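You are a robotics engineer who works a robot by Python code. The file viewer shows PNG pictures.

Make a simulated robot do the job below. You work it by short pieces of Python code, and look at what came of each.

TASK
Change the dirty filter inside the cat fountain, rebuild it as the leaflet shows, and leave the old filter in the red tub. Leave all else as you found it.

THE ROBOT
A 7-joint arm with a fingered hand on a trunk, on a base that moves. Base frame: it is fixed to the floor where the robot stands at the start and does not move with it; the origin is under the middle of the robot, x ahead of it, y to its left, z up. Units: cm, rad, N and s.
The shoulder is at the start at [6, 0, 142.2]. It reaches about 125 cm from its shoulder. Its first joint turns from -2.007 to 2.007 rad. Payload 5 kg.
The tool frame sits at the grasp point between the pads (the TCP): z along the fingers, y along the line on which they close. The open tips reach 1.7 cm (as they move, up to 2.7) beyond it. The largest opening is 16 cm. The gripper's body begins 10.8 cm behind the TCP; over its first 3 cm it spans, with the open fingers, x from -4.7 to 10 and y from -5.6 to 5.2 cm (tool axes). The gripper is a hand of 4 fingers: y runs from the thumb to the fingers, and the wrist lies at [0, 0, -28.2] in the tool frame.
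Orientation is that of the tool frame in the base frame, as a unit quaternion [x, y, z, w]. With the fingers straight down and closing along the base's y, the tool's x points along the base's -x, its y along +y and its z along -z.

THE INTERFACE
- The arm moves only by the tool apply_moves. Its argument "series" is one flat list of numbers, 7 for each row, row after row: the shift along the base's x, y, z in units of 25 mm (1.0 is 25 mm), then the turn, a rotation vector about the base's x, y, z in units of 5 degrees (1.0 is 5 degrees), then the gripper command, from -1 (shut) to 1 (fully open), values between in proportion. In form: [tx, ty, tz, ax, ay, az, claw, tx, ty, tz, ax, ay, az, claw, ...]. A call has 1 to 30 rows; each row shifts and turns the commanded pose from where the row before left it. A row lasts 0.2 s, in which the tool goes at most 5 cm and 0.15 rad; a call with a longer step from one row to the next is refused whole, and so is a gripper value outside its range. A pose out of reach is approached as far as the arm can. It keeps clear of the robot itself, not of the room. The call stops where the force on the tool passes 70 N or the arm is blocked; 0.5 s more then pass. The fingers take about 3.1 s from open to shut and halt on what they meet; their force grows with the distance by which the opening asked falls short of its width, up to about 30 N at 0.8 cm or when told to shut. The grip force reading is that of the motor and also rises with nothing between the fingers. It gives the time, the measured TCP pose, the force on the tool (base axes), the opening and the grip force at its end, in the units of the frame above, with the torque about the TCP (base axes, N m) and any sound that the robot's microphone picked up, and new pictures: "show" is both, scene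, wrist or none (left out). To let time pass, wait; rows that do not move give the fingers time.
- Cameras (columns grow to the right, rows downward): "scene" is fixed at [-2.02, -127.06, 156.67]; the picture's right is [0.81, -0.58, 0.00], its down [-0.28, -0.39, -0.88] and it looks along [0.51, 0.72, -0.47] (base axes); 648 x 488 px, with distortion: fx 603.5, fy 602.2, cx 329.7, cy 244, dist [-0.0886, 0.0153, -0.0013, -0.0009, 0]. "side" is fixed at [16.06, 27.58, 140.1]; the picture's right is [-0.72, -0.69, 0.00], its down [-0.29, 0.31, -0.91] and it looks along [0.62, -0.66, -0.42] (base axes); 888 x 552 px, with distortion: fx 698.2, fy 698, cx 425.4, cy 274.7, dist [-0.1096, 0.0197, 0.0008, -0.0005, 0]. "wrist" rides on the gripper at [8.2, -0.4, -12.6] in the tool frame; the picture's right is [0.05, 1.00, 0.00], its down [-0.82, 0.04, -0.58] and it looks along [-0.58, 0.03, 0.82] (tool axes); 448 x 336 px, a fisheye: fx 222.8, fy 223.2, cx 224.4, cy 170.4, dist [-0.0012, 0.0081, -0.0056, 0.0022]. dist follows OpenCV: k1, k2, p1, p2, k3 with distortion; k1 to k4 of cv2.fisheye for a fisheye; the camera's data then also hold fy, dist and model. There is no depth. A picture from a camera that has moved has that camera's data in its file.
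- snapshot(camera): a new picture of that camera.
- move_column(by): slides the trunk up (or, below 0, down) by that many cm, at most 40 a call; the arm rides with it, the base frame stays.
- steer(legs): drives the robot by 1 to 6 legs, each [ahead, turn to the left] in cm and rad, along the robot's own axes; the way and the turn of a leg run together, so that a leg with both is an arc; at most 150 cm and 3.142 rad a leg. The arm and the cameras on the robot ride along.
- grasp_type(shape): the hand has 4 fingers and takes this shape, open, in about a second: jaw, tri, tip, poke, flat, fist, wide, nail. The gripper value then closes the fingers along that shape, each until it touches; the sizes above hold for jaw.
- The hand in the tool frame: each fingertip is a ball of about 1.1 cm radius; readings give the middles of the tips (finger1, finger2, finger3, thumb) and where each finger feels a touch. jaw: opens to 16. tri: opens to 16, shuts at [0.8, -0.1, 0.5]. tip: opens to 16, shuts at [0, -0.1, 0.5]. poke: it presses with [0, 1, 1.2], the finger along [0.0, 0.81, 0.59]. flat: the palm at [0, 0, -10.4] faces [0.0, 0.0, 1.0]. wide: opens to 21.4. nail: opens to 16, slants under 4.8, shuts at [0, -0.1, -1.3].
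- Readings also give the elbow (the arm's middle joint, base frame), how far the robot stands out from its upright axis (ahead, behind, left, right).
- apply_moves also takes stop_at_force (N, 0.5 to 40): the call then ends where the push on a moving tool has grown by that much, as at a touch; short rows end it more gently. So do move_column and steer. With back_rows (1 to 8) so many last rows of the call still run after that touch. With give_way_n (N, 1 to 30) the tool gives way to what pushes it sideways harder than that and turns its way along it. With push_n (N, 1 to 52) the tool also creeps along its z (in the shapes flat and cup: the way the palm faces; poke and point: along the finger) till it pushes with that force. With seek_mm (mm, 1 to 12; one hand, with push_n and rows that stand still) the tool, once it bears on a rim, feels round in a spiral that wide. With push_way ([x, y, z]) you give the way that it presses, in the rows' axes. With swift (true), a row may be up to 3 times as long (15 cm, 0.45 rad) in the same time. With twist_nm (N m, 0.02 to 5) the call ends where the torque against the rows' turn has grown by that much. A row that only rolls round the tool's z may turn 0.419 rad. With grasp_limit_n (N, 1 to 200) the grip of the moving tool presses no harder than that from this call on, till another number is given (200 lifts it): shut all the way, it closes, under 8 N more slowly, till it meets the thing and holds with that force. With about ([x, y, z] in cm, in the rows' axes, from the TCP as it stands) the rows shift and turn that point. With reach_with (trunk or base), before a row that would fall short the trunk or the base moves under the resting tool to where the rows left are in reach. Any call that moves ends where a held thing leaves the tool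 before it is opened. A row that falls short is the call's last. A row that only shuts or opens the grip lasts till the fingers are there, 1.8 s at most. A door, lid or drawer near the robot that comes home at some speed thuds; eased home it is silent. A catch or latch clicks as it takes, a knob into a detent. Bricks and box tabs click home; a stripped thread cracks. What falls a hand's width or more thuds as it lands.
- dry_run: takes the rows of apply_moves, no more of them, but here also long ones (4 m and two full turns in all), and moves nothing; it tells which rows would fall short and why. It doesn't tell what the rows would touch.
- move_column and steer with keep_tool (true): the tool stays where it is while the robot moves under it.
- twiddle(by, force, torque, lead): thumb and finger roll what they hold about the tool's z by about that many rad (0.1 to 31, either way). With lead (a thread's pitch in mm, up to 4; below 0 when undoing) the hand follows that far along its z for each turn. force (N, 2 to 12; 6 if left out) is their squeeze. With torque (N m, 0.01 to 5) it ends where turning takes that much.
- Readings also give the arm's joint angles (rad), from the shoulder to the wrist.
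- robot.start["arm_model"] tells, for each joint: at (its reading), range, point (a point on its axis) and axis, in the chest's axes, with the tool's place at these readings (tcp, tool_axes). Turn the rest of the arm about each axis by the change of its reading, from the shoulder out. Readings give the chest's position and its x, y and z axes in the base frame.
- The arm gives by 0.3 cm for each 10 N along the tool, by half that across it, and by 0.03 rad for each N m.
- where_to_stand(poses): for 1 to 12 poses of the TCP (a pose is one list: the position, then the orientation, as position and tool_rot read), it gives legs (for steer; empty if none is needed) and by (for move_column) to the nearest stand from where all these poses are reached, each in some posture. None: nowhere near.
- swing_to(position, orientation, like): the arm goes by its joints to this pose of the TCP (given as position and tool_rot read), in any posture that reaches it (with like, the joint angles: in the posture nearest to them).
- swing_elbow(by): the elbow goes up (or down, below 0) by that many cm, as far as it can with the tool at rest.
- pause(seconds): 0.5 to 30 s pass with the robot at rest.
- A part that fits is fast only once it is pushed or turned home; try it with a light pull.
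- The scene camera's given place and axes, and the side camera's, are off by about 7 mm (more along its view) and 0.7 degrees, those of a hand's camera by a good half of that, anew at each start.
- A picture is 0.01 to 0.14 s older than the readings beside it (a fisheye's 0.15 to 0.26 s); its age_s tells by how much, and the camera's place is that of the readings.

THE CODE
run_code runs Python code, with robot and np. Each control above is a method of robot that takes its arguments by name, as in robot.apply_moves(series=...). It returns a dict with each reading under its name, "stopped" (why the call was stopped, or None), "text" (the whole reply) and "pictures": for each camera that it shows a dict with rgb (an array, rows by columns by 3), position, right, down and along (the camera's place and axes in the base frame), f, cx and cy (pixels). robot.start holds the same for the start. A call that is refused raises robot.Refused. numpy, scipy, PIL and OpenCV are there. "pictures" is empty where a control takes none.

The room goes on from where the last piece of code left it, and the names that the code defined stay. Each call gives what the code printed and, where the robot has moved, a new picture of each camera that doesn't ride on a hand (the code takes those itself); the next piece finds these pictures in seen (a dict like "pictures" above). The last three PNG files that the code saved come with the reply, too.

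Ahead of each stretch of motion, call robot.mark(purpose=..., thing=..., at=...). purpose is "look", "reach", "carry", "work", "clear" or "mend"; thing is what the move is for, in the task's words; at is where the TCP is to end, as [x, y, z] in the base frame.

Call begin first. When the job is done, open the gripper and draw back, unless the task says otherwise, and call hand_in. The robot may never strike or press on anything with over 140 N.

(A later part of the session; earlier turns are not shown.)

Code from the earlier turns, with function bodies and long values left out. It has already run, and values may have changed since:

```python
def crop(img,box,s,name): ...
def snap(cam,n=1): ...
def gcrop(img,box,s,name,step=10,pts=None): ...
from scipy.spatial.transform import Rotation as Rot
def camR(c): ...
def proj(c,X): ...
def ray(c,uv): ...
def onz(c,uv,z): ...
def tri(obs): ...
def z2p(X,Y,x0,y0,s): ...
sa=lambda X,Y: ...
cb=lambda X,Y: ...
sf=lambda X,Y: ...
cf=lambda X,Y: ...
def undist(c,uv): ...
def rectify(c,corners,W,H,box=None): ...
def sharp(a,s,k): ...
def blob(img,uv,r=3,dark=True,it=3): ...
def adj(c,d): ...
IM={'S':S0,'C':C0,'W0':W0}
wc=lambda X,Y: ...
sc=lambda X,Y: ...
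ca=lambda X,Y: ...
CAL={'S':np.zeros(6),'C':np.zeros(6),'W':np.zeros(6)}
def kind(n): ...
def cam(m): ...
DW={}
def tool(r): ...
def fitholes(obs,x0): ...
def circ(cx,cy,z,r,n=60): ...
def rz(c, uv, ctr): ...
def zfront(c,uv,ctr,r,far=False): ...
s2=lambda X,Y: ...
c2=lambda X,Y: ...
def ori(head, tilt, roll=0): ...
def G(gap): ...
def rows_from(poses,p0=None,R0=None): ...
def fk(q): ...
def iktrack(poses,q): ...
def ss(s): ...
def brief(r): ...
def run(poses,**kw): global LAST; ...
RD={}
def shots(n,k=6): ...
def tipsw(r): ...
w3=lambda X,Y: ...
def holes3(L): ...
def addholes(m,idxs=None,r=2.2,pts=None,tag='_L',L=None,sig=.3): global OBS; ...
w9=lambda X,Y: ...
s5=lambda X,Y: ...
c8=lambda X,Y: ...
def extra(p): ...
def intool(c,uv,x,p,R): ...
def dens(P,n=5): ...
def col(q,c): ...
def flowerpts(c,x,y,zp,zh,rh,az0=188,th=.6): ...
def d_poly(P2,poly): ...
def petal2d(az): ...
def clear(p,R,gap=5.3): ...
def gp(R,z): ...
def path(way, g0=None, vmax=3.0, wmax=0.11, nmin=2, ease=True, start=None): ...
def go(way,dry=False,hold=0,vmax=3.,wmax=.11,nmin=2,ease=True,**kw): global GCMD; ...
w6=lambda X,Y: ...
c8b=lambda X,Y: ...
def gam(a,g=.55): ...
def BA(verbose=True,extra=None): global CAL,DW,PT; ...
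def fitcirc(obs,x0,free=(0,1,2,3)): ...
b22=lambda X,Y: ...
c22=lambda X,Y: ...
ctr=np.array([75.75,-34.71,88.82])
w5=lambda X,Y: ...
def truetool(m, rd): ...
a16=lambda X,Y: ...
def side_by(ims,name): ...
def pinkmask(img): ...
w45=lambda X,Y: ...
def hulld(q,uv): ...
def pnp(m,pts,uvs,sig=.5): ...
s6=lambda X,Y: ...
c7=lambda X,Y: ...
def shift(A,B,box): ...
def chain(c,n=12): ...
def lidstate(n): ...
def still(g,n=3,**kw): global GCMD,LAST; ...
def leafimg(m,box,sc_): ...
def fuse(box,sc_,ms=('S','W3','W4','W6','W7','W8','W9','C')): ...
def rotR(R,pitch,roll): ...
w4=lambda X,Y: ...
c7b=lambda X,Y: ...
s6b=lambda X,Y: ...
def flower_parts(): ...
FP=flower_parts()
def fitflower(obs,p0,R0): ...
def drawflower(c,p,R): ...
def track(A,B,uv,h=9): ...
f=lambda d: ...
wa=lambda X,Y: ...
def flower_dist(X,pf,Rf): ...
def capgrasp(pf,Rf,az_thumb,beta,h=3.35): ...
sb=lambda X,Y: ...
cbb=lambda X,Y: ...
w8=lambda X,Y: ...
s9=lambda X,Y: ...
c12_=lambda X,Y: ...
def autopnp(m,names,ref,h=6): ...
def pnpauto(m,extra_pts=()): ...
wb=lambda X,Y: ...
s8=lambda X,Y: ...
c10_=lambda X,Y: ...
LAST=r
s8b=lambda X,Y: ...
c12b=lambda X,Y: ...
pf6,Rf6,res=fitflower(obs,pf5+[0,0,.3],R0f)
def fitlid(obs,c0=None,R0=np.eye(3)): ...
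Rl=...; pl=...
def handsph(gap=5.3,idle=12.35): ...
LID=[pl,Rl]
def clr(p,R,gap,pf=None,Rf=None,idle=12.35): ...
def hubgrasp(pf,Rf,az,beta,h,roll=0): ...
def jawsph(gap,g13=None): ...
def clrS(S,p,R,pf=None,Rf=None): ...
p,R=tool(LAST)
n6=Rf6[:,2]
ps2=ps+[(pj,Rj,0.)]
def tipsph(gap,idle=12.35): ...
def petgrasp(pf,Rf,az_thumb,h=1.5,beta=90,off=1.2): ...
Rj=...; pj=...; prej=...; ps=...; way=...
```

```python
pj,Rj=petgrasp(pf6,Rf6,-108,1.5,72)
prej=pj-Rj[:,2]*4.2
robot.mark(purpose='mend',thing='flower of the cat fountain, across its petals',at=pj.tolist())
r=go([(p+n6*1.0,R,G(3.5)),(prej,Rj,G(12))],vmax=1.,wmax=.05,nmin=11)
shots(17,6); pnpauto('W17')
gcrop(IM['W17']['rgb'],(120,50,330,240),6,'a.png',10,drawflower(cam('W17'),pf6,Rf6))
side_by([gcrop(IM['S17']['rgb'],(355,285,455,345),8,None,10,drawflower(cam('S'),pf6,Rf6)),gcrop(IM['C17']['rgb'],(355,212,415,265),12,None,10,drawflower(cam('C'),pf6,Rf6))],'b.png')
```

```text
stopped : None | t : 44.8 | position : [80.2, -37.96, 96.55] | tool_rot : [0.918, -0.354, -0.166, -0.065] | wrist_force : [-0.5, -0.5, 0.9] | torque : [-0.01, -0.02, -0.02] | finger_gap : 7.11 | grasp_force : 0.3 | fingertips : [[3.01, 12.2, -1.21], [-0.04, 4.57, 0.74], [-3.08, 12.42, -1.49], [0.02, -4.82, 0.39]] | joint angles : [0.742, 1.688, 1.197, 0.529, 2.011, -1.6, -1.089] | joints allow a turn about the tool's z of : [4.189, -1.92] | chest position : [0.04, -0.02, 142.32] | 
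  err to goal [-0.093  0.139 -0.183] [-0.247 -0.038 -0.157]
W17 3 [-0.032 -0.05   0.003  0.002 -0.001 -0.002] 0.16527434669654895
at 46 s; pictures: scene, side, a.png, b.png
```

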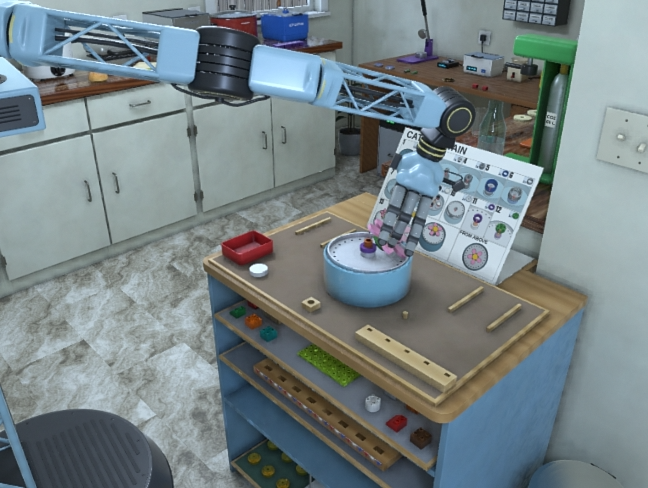

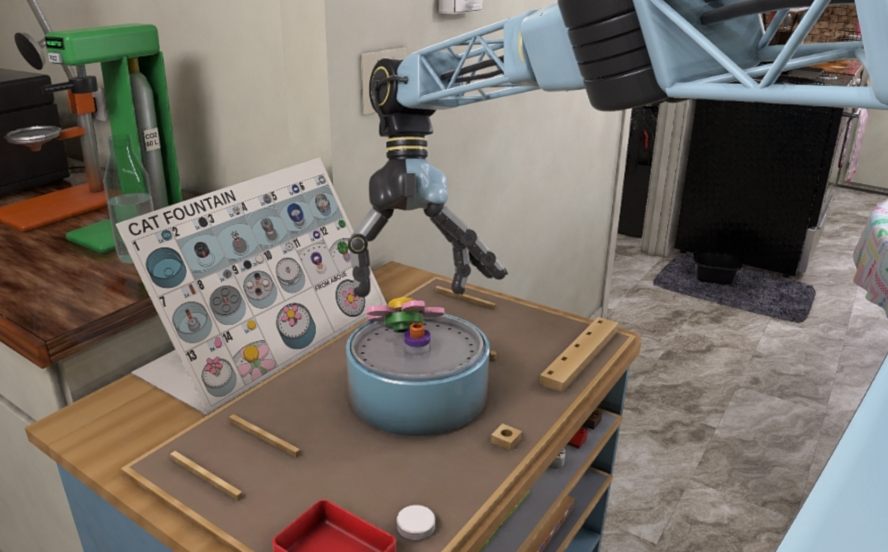

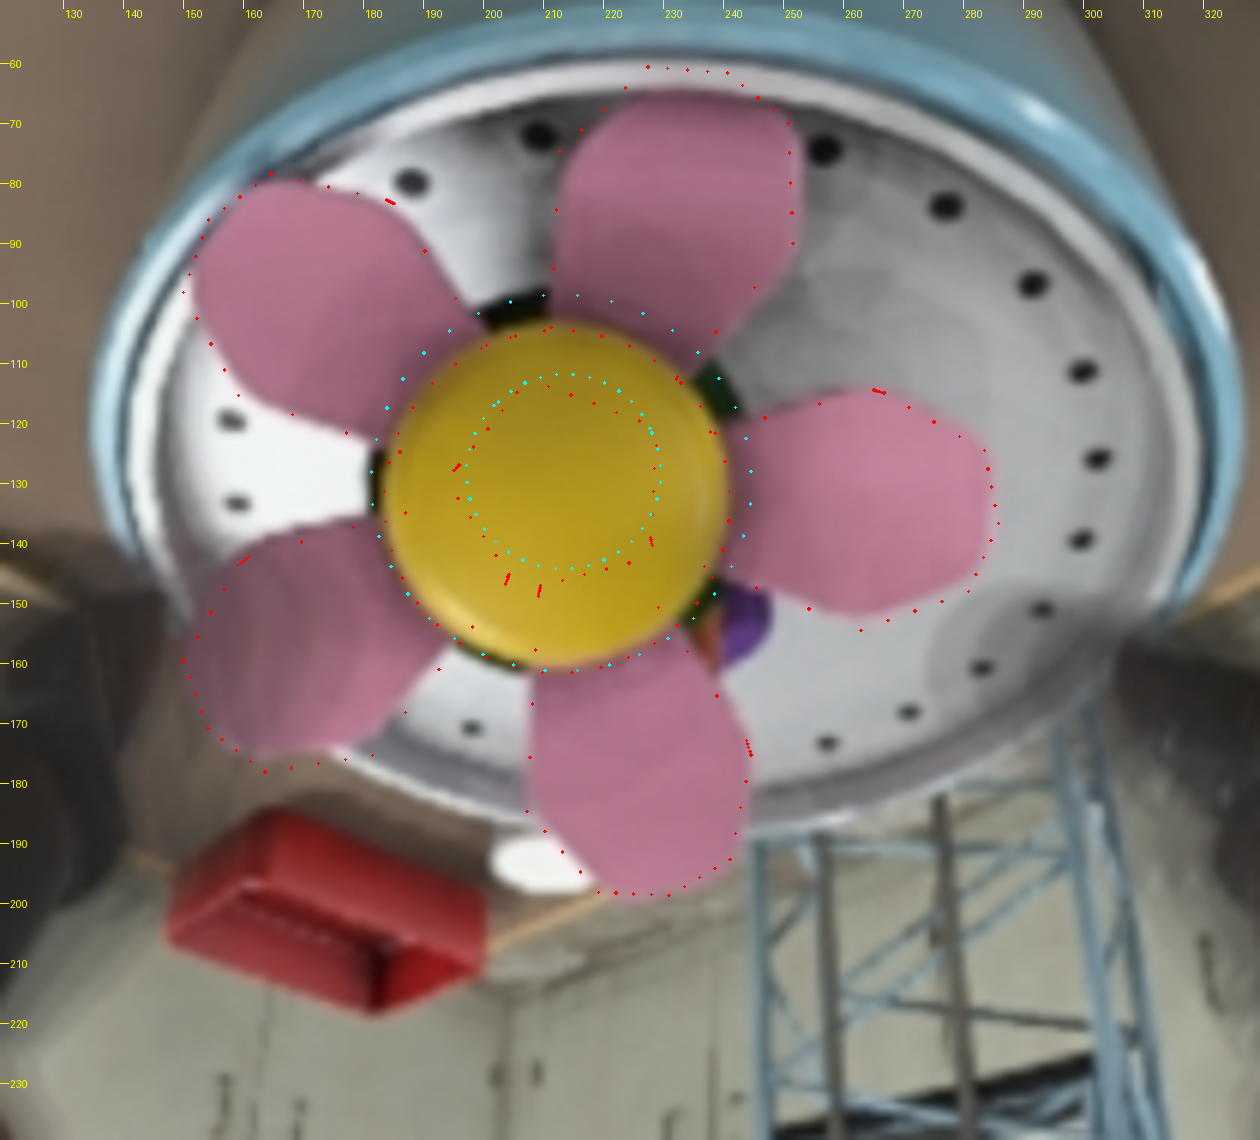

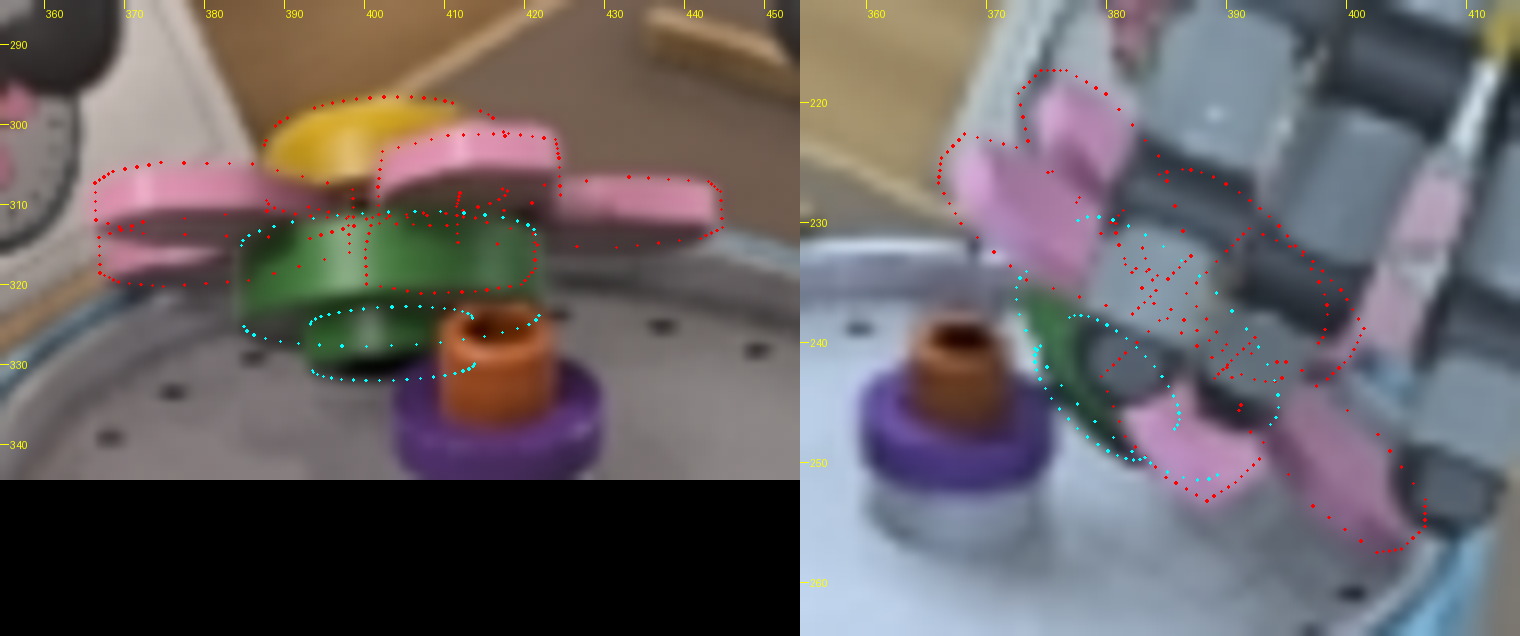

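```python
wc6=lambda X,Y:z2p(X,Y,120,50,6)
obs=[(cam('W17'),[wc6(*q) for q in [(192,280),(215,215),(280,180),(380,200),(440,265),(225,370),(320,423),(554,260),(570,170),(803,170),(798,255),(745,320),(800,403),(870,386),(985,450),(992,545),(940,592),(860,617),(790,602),(725,690),(752,780),(730,865),(630,900),(560,850),(526,780),(410,700),(330,747),(245,750),(195,660),(235,570),(320,526)]],'p'),
(cam('W17'),[wc6(*q) for q in [(380,495),(430,372),(555,319),(680,372),(731,495),(680,620),(555,671),(432,620)]],'c'),
(cam('S'),[s8b(*q) for q in [(90,205),(130,175),(230,164),(100,272),(160,280),(420,140),(520,123),(556,134),(640,176),(715,190),(713,220),(640,248)]],'p'),
(cam('S'),[s8b(*q) for q in [(265,160),(320,112),(400,97)]],'c'),
(cam('S'),[s8b(*q) for q in [(238,270),(243,315),(280,338),(545,270)]],'h'),(cam('S'),[s8b(*q) for q in [(305,355),(370,376)]],'b'),
(cam('C'),[c12b(*q) for q in [(945,170),(975,140),(985,235),(1030,110),(1070,80),(1160,480),(1215,503),(1385,553),(1320,510)]],'p'),
(cam('C'),[c12b(*q) for q in [(1018,295),(1060,390),(1135,465)]],'h')]
pf7,Rf7,res=fitflower(obs,pf6,Rf6); print(pf7-pf6,np.degrees(Rot.from_matrix(Rf7@Rf6.T).as_rotvec()),np.round(res,1))
pj,Rj=petgrasp(pf7,Rf7,-108,1.5,72); pt,Rt=truetool('W17',RD[17]); off=pt-tool(LAST)[0]; print(off)
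r=go([(pj-off,Rj,G(12))],vmax=.7,stop_at_force=2.5)
shots(18,5); pnpauto('W18')
pt,Rt=truetool('W18',RD[18]); print((pt+np.array(r['fingertips'])@Rt.T-pf7)@Rf7)
gcrop(IM['W18']['rgb'],(90,50,360,270),4.5,'a.png',10,drawflower(cam('W18'),pf7,Rf7))
side_by([gcrop(IM['S18']['rgb'],(335,270,475,345),6.5,None,10,col(proj(cam('S'),tipsw(r)),(255,255,0))),gcrop(IM['C18']['rgb'],(355,212,415,275),9,None,10)],'b.png')
```

```text
[ 0.006 -0.069 -0.012] [-0.251  0.572  0.249] [-0.4 -0.3 -1.5 -1.1  0.   0.8  0.7  0.5 -1.5  1.5  1.9  2.4  0.7  0.6 -0.5  0.  -1.5 -1.5  0.6  1.2  0.7  0.8  1.3  0.5  0.6 -0.5 -1.8 -0.2 -1.3 -0.2  1.1
  1.   1.2  1.3  0.5 -0.   0.   0.4  0.7  0.9 -0.7 -0.   0.3 -1.1  0.   1.1  0.2 -0.3 -0.8 -1.   0.7  0.1 -0.7 -0.1  0.8  0.4 -0.4  0.7  1.2 -0.5 -0.1 -0.3
 -0.3 -0.5 -0.4  0.8  0.4 -0.  -0.   0.1  0.5  0.9]
[ 0.07   0.014 -0.068]
stopped : None | t : 47.8 | position : [79.28, -37.26, 93.01] | tool_rot : [0.919, -0.349, -0.171, -0.065] | wrist_force : [0.9, -0.4, 0.7] | torque : [0.02, -0.02, 0.01] | finger_gap : 11.95 | grasp_force : 0.1 | fingertips : [[3.01, 12.2, -1.21], [0.01, 7.0, 0.69], [-3.08, 12.42, -1.49], [0.04, -7.33, 0.42]] | joint angles : [0.745, 1.726, 1.189, 0.539, 2.0, -1.569, -1.093] | joints allow a turn about the tool's z of : [4.189, -1.92] | chest position : [0.07, -0.01, 142.31] | 
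  err to goal [ 0.119 -0.093  0.143] [ 0.296 -0.141  0.198]
W18 2 [-0.011 -0.014  0.009  0.001 -0.001 -0.   ] 0.12246317989563238
[[ 1.879 13.496  4.234]
 [ 2.464  7.845  1.518]
 [ 7.548 11.919  2.624]
 [-1.825 -5.827  1.827]]
at 48 s; pictures: scene, side, a.png, b.png
```

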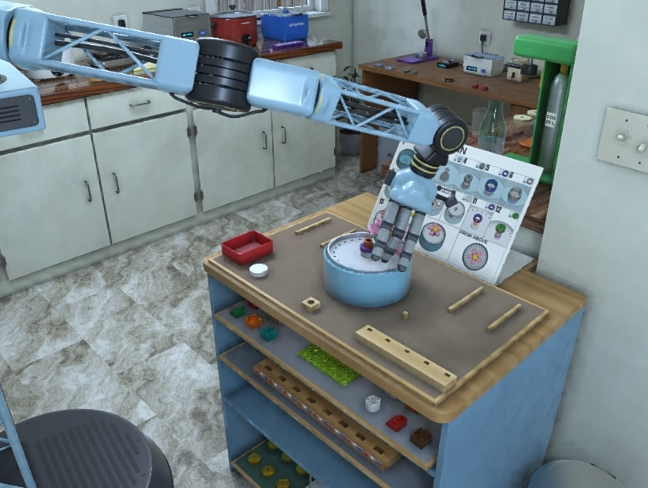

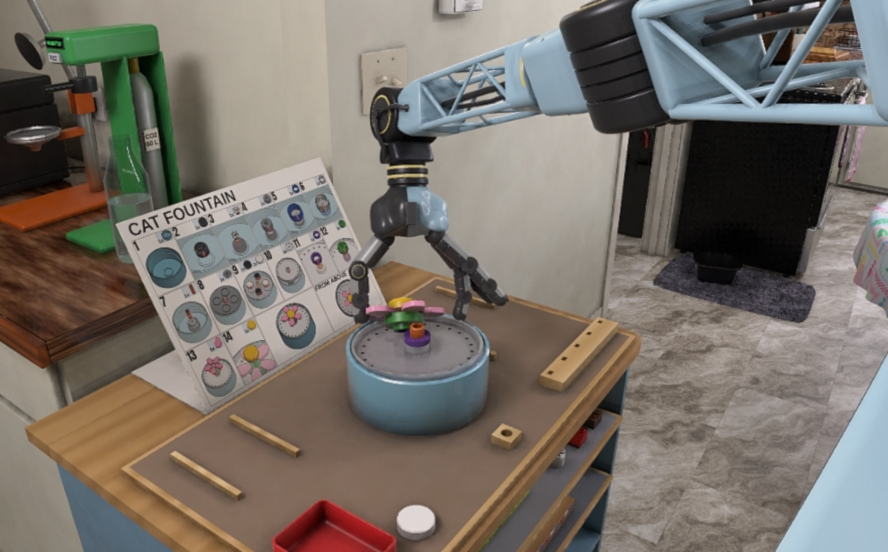

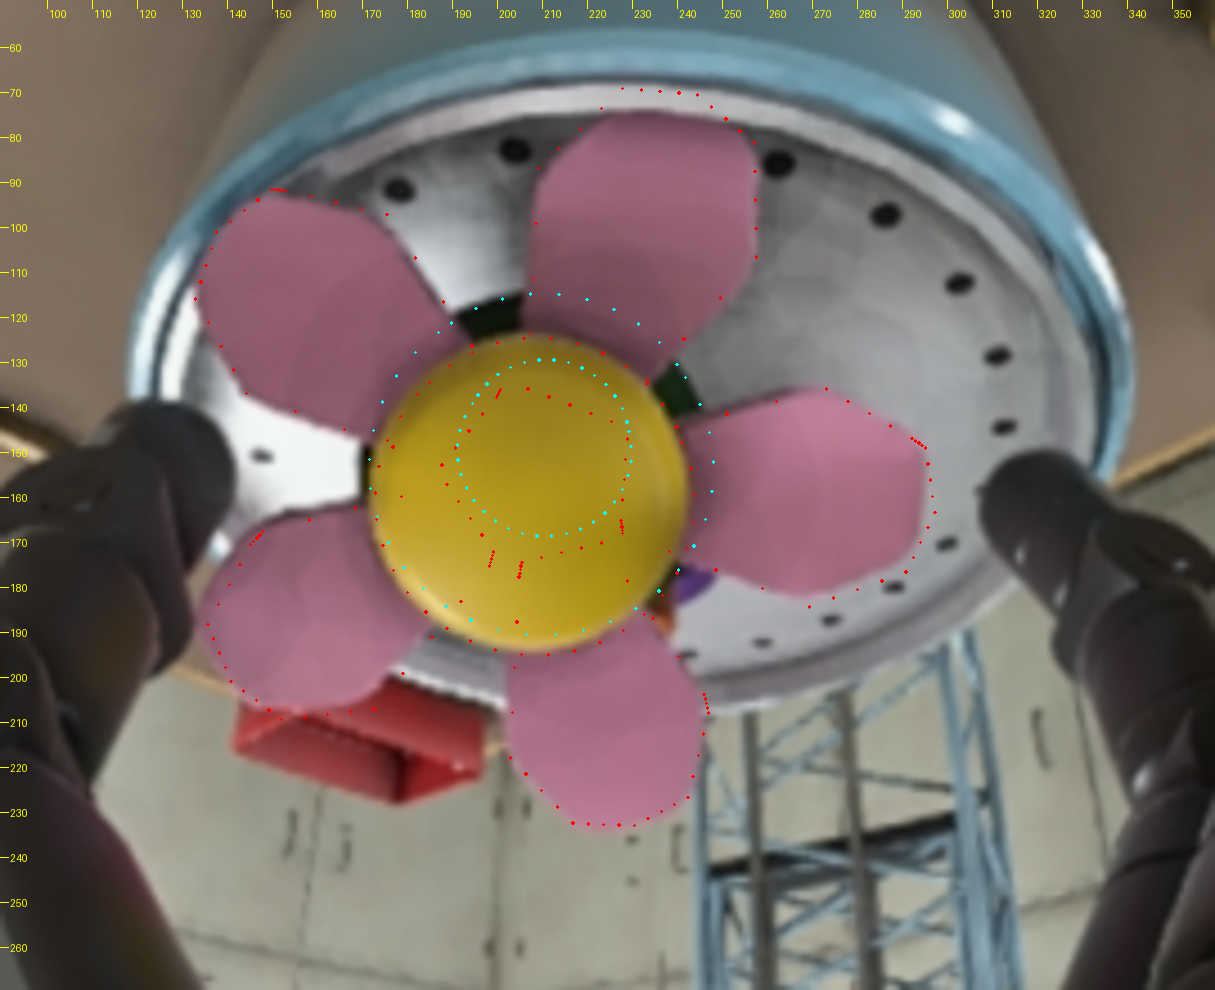

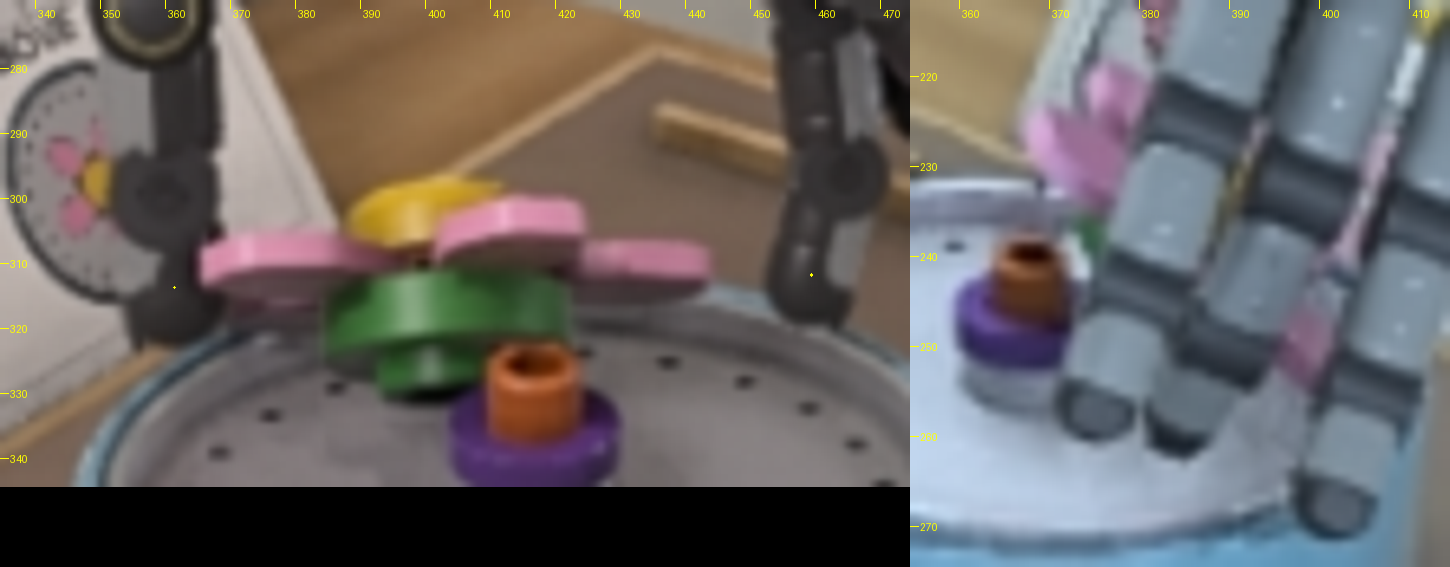

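```python
p,R=tool(LAST); q=p-Rf7[:,2]*.25
r=run([(q,R,G(11.2)),(q,R,G(10.6)),(q,R,G(8.8)),(q,R,G(8.8)),(q,R,G(8.8)),(q,R,G(8.8))],grasp_limit_n=4); GCMD=G(8.8)
r=robot.pause(seconds=.6); LAST=r; brief(r)
shots(19,4)
gcrop(IM['W19']['rgb'],(90,50,360,270),4.5,'a.png',10)
side_by([gcrop(IM['S19']['rgb'],(335,270,475,345),6.5,None,10,col(proj(cam('S'),tipsw(r)),(255,255,0))),gcrop(IM['C19']['rgb'],(355,212,415,275),9,None,10)],'b.png')
```

```text
stopped : None | t : 50.8 | position : [79.03, -37.16, 92.74] | tool_rot : [0.919, -0.349, -0.171, -0.065] | wrist_force : [0.6, 0.3, -0.4] | mean force : [0.23, 0.44, 0.26] | torque : [0.03, -0.01, -0.01] | finger_gap : 8.97 | grasp_force : 0.1 | fingertips : [[2.95, 12.4, -1.5], [-0.03, 5.64, 0.58], [-2.98, 12.24, -1.3], [-0.07, -5.69, 0.44]] | touch : [None, [0.16, 4.77, 0.21], None, [0.01, -5.26, 0.02]] | joint angles : [0.752, 1.726, 1.187, 0.553, 1.998, -1.562, -1.086] | joints allow a turn about the tool's z of : [4.189, -1.92] | chest position : [0.06, -0.02, 142.31] | 
  err to goal [-0.132 -0.004 -0.076] [0. 0. 0.]
stopped : None | t : 51.4 | position : [79.02, -37.18, 92.74] | tool_rot : [0.919, -0.349, -0.171, -0.065] | wrist_force : [0.7, 0.7, 0.3] | mean force : [1.19, 0.8, 0.17] | torque : [0.03, -0.02, -0.07] | finger_gap : 8.9 | grasp_force : 0.0 | fingertips : [[2.95, 12.4, -1.5], [-0.03, 5.64, 0.58], [-2.98, 12.24, -1.3], [-0.07, -5.69, 0.44]] | touch : [None, [0.09, 4.71, 0.3], None, [0.08, -5.27, -0.06]] | joint angles : [0.752, 1.726, 1.187, 0.553, 1.998, -1.564, -1.086] | chest position : [0.06, -0.02, 142.31] |
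at 51 s; pictures: scene, side, a.png, b.png
```

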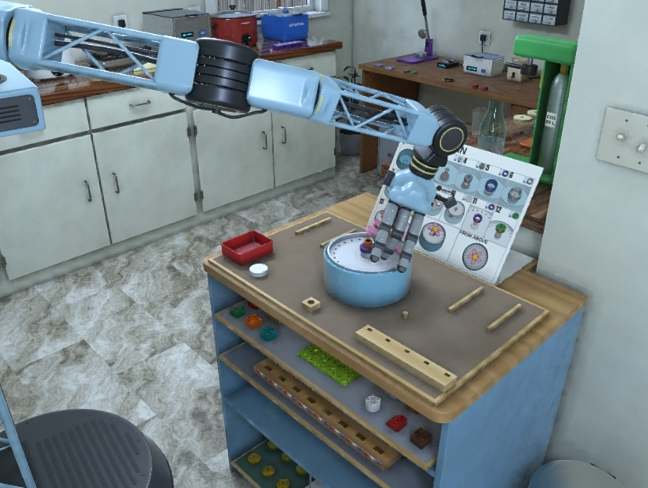

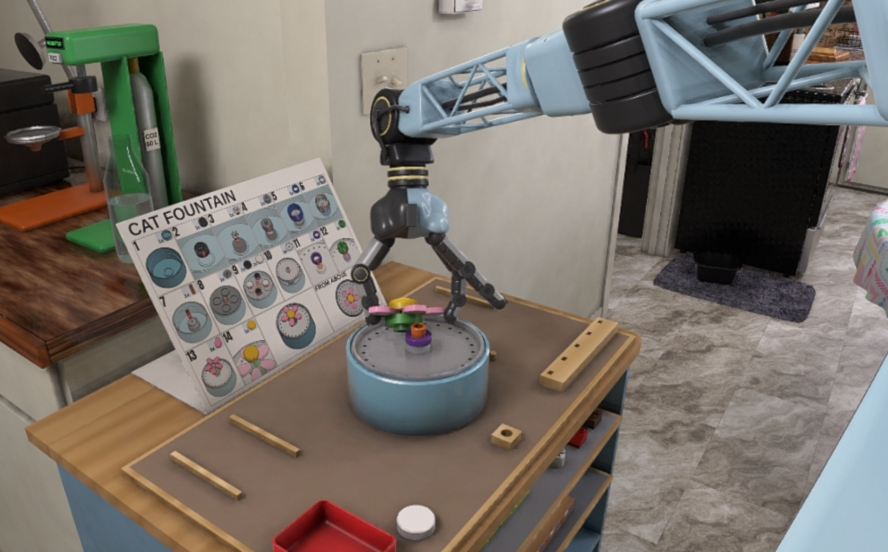

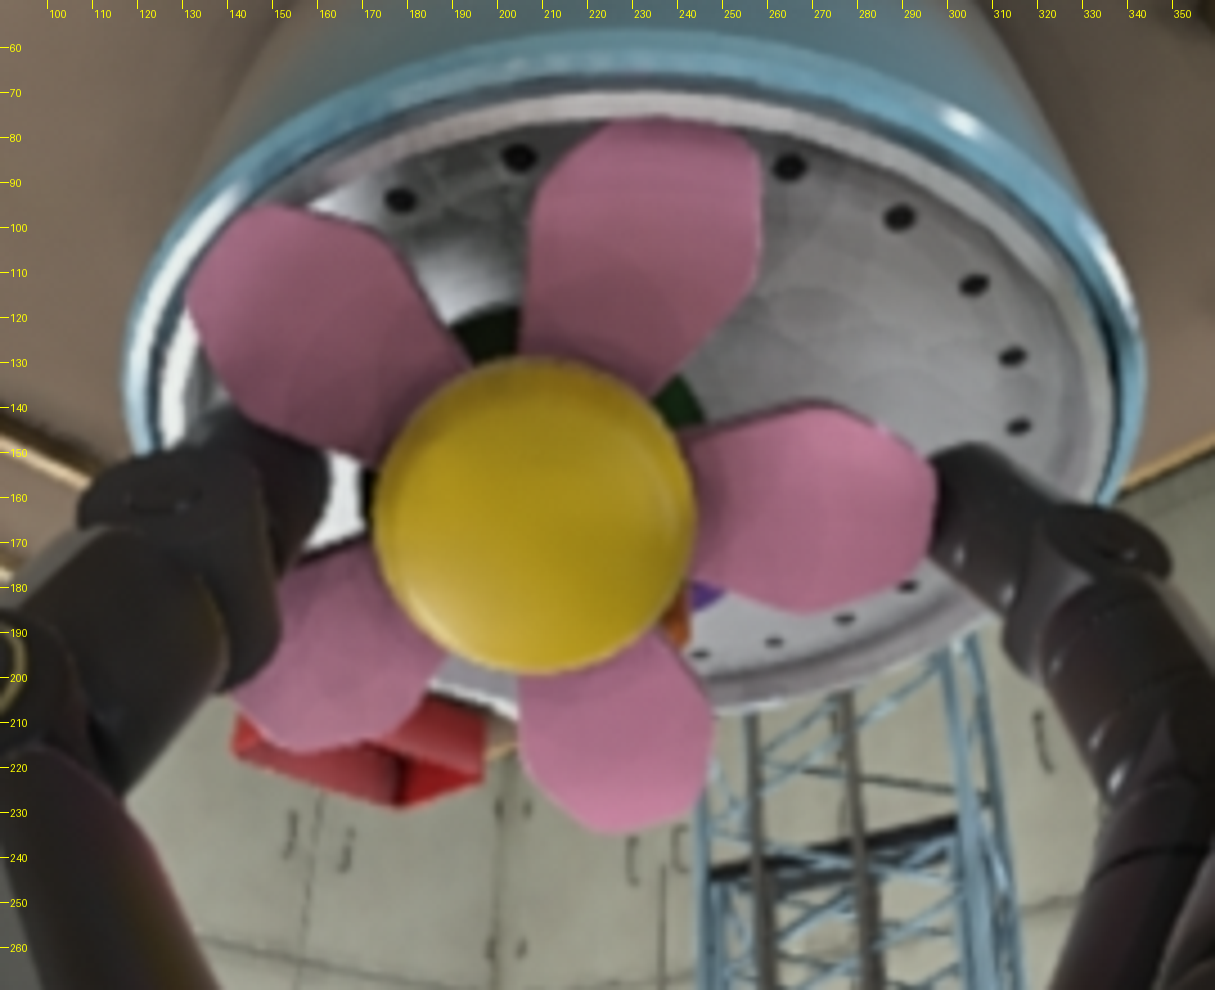

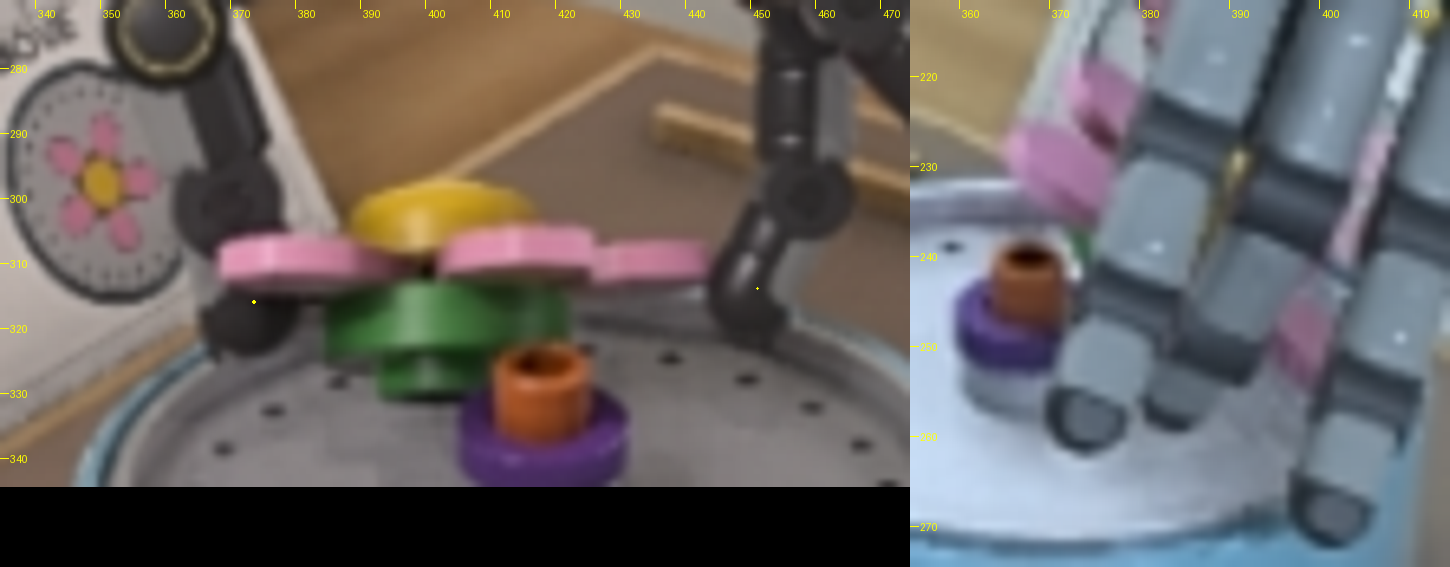

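```python
r=still(G(8.2),4,grasp_limit_n=4)
r=robot.pause(seconds=.6); LAST=r; brief(r)
shots(20,4)
gcrop(IM['W20']['rgb'],(90,50,360,270),4.5,'a.png',10)
side_by([gcrop(IM['S20']['rgb'],(335,270,475,345),6.5,None,10,col(proj(cam('S'),tipsw(r)),(255,255,0))),gcrop(IM['C20']['rgb'],(355,212,415,275),9,None,10)],'b.png')
```

```text
stopped : None | t : 57.1 | position : [79.01, -37.18, 92.73] | tool_rot : [0.919, -0.349, -0.171, -0.065] | wrist_force : [1.4, 0.3, -0.5] | mean force : [0.24, 0.51, -0.04] | torque : [0.02, 0.04, -0.02] | finger_gap : 8.81 | grasp_force : 4.2 | fingertips : [[3.11, 10.4, -0.06], [-0.04, 5.36, 0.7], [-2.99, 10.5, -0.05], [0.04, -5.6, 0.39]] | touch : [None, [0.07, 4.59, 0.27], None, [0.05, -5.29, -0.09]] | joint angles : [0.752, 1.726, 1.187, 0.553, 1.998, -1.564, -1.086] | joints allow a turn about the tool's z of : [4.189, -1.92] | chest position : [0.06, -0.02, 142.31] | 
stopped : None | t : 57.9 | position : [79.01, -37.18, 92.73] | tool_rot : [0.919, -0.349, -0.171, -0.065] | wrist_force : [1.1, 0.1, 0.6] | mean force : [0.19, 0.25, -0.08] | torque : [-0.01, 0.01, -0.03] | finger_gap : 8.81 | grasp_force : 4.1 | fingertips : [[3.11, 10.4, -0.06], [-0.04, 5.36, 0.7], [-2.99, 10.5, -0.05], [0.04, -5.6, 0.39]] | touch : [None, [0.14, 4.57, 0.27], None, [0.01, -5.25, -0.1]] | joint angles : [0.752, 1.726, 1.187, 0.553, 1.998, -1.564, -1.086] | chest position : [0.06, -0.02, 142.31] |
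at 60 s; pictures: scene, side, a.png, b.png
```

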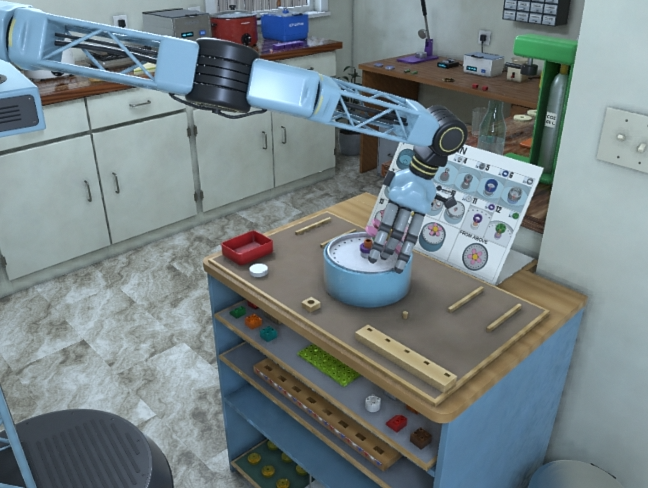

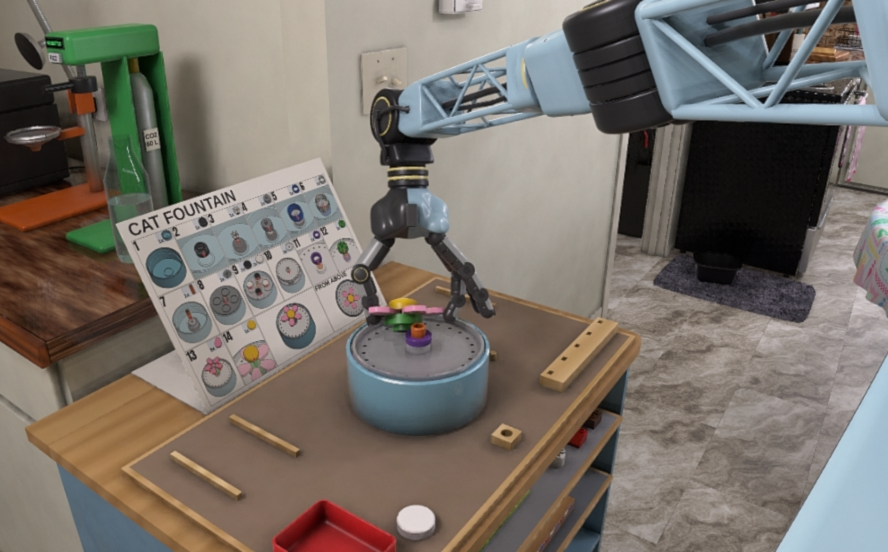

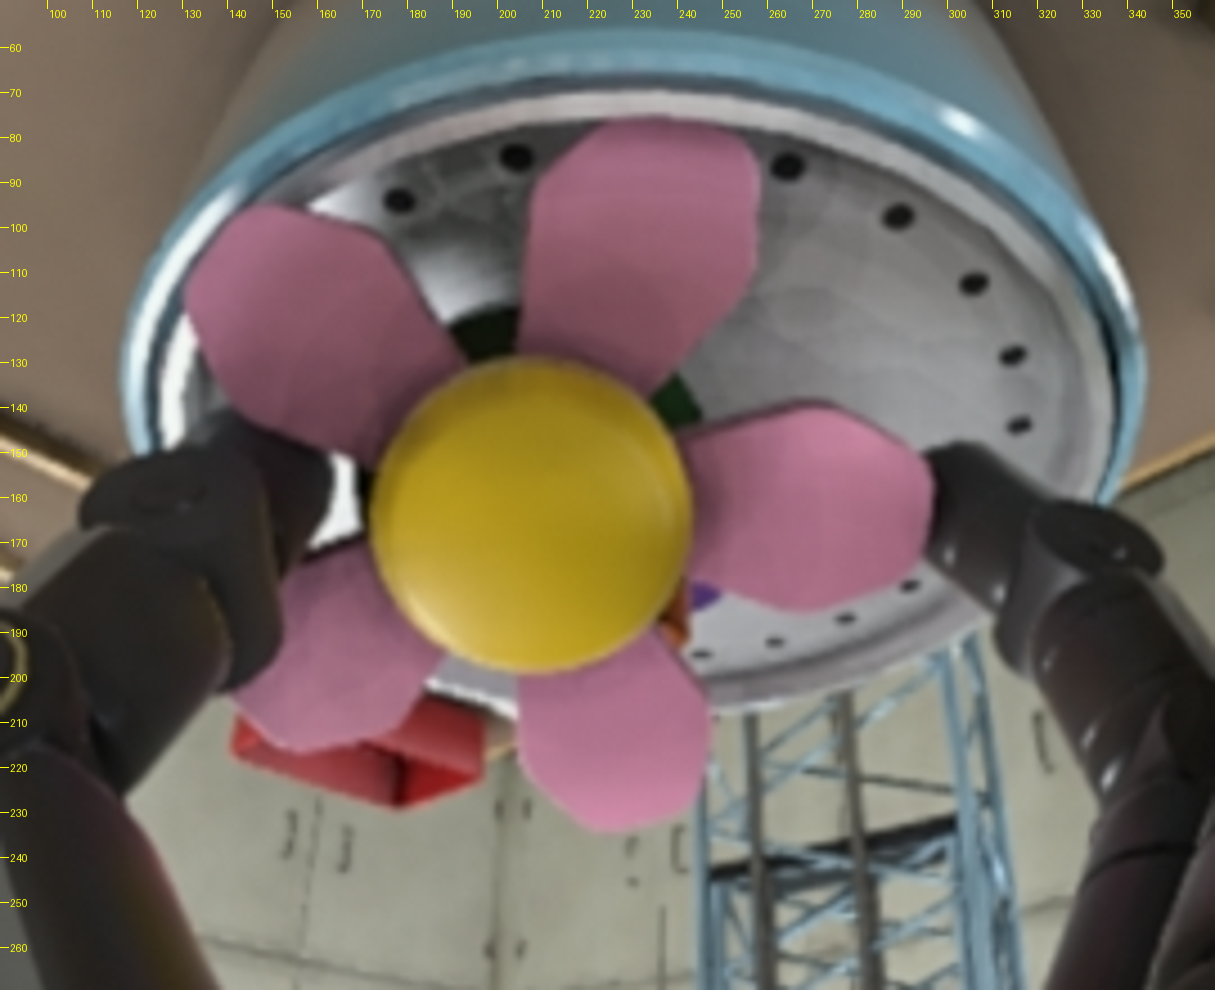

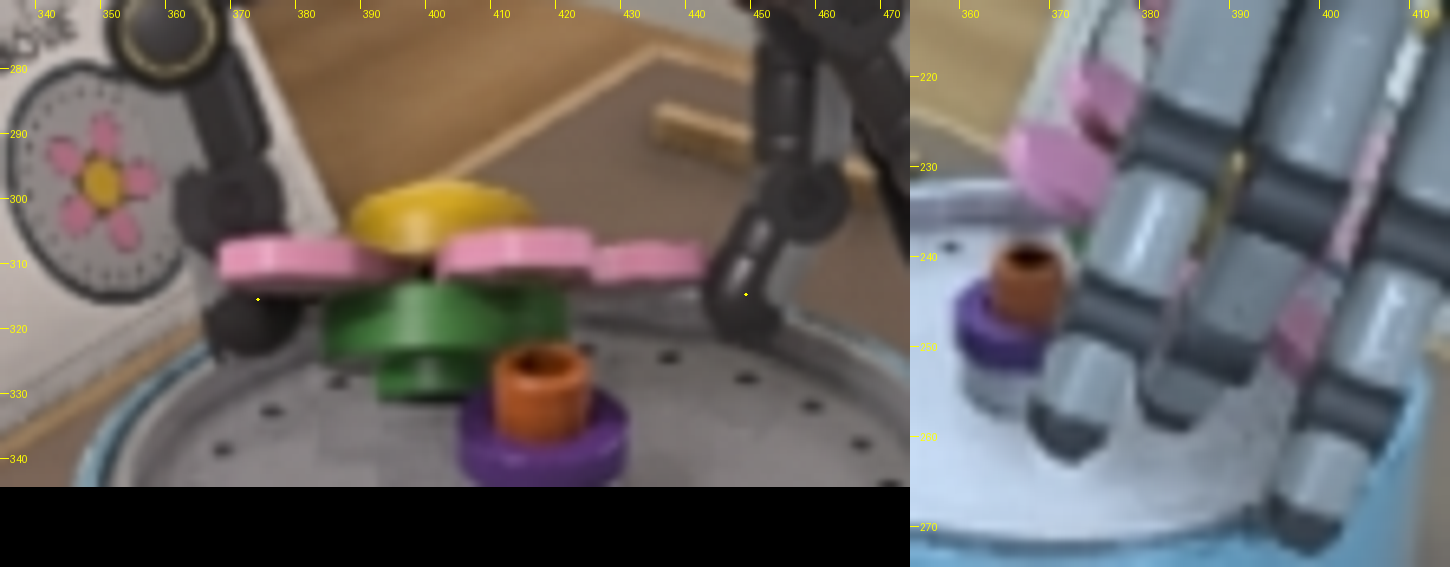

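```python
obs=[(adj(IM['W20'],CAL['W']+DW['W18']),[z2p(*q,90,50,4.5) for q in [(186,300),(215,245),(270,204),(375,235),(425,300),(220,385),(320,445),(520,290),(535,185),(760,190),(757,270),(700,345),(745,412),(815,400),(925,460),(932,520),(880,580),(810,611),(740,597),(690,670),(712,730),(690,800),(615,833),(550,800),(518,735),(410,715),(310,752),(250,720)]],'p'),
(adj(IM['W20'],CAL['W']+DW['W18']),[z2p(*q,90,50,4.5) for q in [(370,515),(418,402),(530,355),(645,402),(692,515),(645,628),(530,675),(418,630)]],'c'),
(cam('S'),[z2p(*q,335,270,6.5) for q in [(218,260),(290,236),(290,292),(520,227),(590,235),(660,240),(705,255),(660,282)]],'p'),
(cam('S'),[z2p(*q,335,270,6.5) for q in [(352,225),(385,195),(450,180),(520,200)]],'c'),
(cam('S'),[z2p(*q,335,270,6.5) for q in [(325,320),(330,355),(570,320)]],'h'),(cam('S'),[z2p(*q,335,270,6.5) for q in [(378,390),(430,403)]],'b')]
pf8,Rf8,res=fitflower(obs,pf7,Rf7); p,R=tool(LAST); print(pf8,Rf8[:,2],np.degrees(np.arccos(Rf8[2,2])),np.round(res,1))
FH=((pf8-p)@R,R.T@Rf8); print(FH)
n=Rf8[:,2]; ax=np.cross(n,[0,0,1]); ang=np.arcsin(np.linalg.norm(ax)); ax/=np.linalg.norm(ax)
Rlev=Rot.from_rotvec(ax*ang).as_matrix()@R; print(Rlev)
R1=Rot.from_rotvec(ax*ang*.12).as_matrix()@R
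way=[(p+[.15,-.15,1.5],R1,GCMD),(p+[.6,-1.0,6.5],Rlev,GCMD)]
ps=go(way,dry=True,vmax=.6,wmax=.055)
def flower_clear(pf,Rf):
    X=pf+np.concatenate([dens(P,3) if len(P)<20 else P for P in FP])@Rf.T
    return clrS(np.c_[X,np.zeros(len(X))],np.zeros(3),np.eye(3))
for a,b,g in ps[::2]: print(flower_clear(a+b@FH[0],b@FH[1]))
robot.mark(purpose='carry',thing='flower of the cat fountain',at=[76,-60,83.5])
r=go(way,vmax=.6,wmax=.055)
shots(21,5); lidstate(21)
p,R=tool(r)
gcrop(IM['W21']['rgb'],(90,50,360,270),4.5,'a.png',10,drawflower(cam('W21'),p+R@FH[0],R@FH[1]))
side_by([gcrop(IM['S21']['rgb'],(340,240,490,390),6,None,10,drawflower(cam('S'),p+R@FH[0],R@FH[1])),gcrop(IM['C21']['rgb'],(340,180,425,275),8,None,10,drawflower(cam('C'),p+R@FH[0],R@FH[1]))],'b.png')
```

```text
[ 79.143 -35.472  91.09 ] [ 0.425 -0.412  0.806] 36.299046107215524 [ 0.1 -0.6  0.9 -0.4  0.5 -0.6 -0.2  1.5 -1.3  1.9  0.9  2.1  1.3 -0.3 -0.4 -0.6 -1.6 -0.6  1.7  0.9  0.5 -0.7  0.6 -0.3 -0.3  4.   3.6  0.9  0.9  1.2  0.2
 -0.3 -1.  -1.1  0.1  0.7 -0.7  0.2 -3.1 -0.7 -0.2  1.8 -0.1 -2.8 -0.3 -0.7  0.  -1.3  0.7  0.   0.1  1.1 -0.7]
(array([-0.375, -1.365,  1.903]), array([[-0.915,  0.305,  0.262],
       [ 0.323,  0.946,  0.025],
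       [-0.24 ,  0.108, -0.965]]))
[[ 0.721 -0.67   0.178]
 [-0.642 -0.742 -0.194]
 [ 0.262  0.025 -0.965]]
16 every row is in reach
{'bowl': 0.33, 'lid': 0.0, 'ring': 0.02, 'pipe': 0.24}
{'bowl': 0.63, 'lid': 0.3, 'ring': 0.67, 'pipe': 0.73}
{'bowl': 1.69, 'lid': 1.6, 'ring': 1.49, 'pipe': 1.23}
{'bowl': 3.25, 'lid': 3.2, 'ring': 2.41, 'pipe': 1.79}
{'bowl': 4.86, 'lid': 4.63, 'ring': 3.35, 'pipe': 2.57}
{'bowl': 5.86, 'lid': 5.53, 'ring': 4.19, 'pipe': 3.36}
{'bowl': 6.48, 'lid': 6.15, 'ring': 4.9, 'pipe': 4.06}
{'bowl': 6.95, 'lid': 6.66, 'ring': 5.44, 'pipe': 4.6}
stopped : None | t : 66.1 | position : [79.77, -38.16, 99.17] | tool_rot : [0.926, -0.354, 0.118, 0.061] | wrist_force : [0.5, 0.6, -1.2] | torque : [-0.01, 0.02, 0.01] | finger_gap : 8.68 | grasp_force : 4.3 | fingertips : [[3.11, 10.4, -0.06], [-0.04, 5.36, 0.7], [-2.99, 10.5, -0.05], [0.04, -5.6, 0.39]] | touch : [None, [0.06, 4.51, 0.37], None, [0.02, -5.36, 0.08]] | joint angles : [1.038, 1.421, 1.038, 1.447, 1.518, -0.977, -0.38] | joints allow a turn about the tool's z of : [3.316, -2.618] | chest position : [0.07, -0.01, 142.31] | heard : pop | 
  err to goal [ 0.16  0.02 -0.06] [-0.161  0.169 -0.003]
bowl (array([-0.01,  0.01], dtype=float32), 0.999)
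S [[1.4, -1.3], [0.8, -1.6], [0.4, -1.7], [-0.4, -1.3]]
C [[1.5, 0.4], [0.9, 0.6], [0.8, 0.7], [0.4, 1.0], [0.1, 0.8]]
at 66 s; pictures: scene, side, a.png, b.png
```

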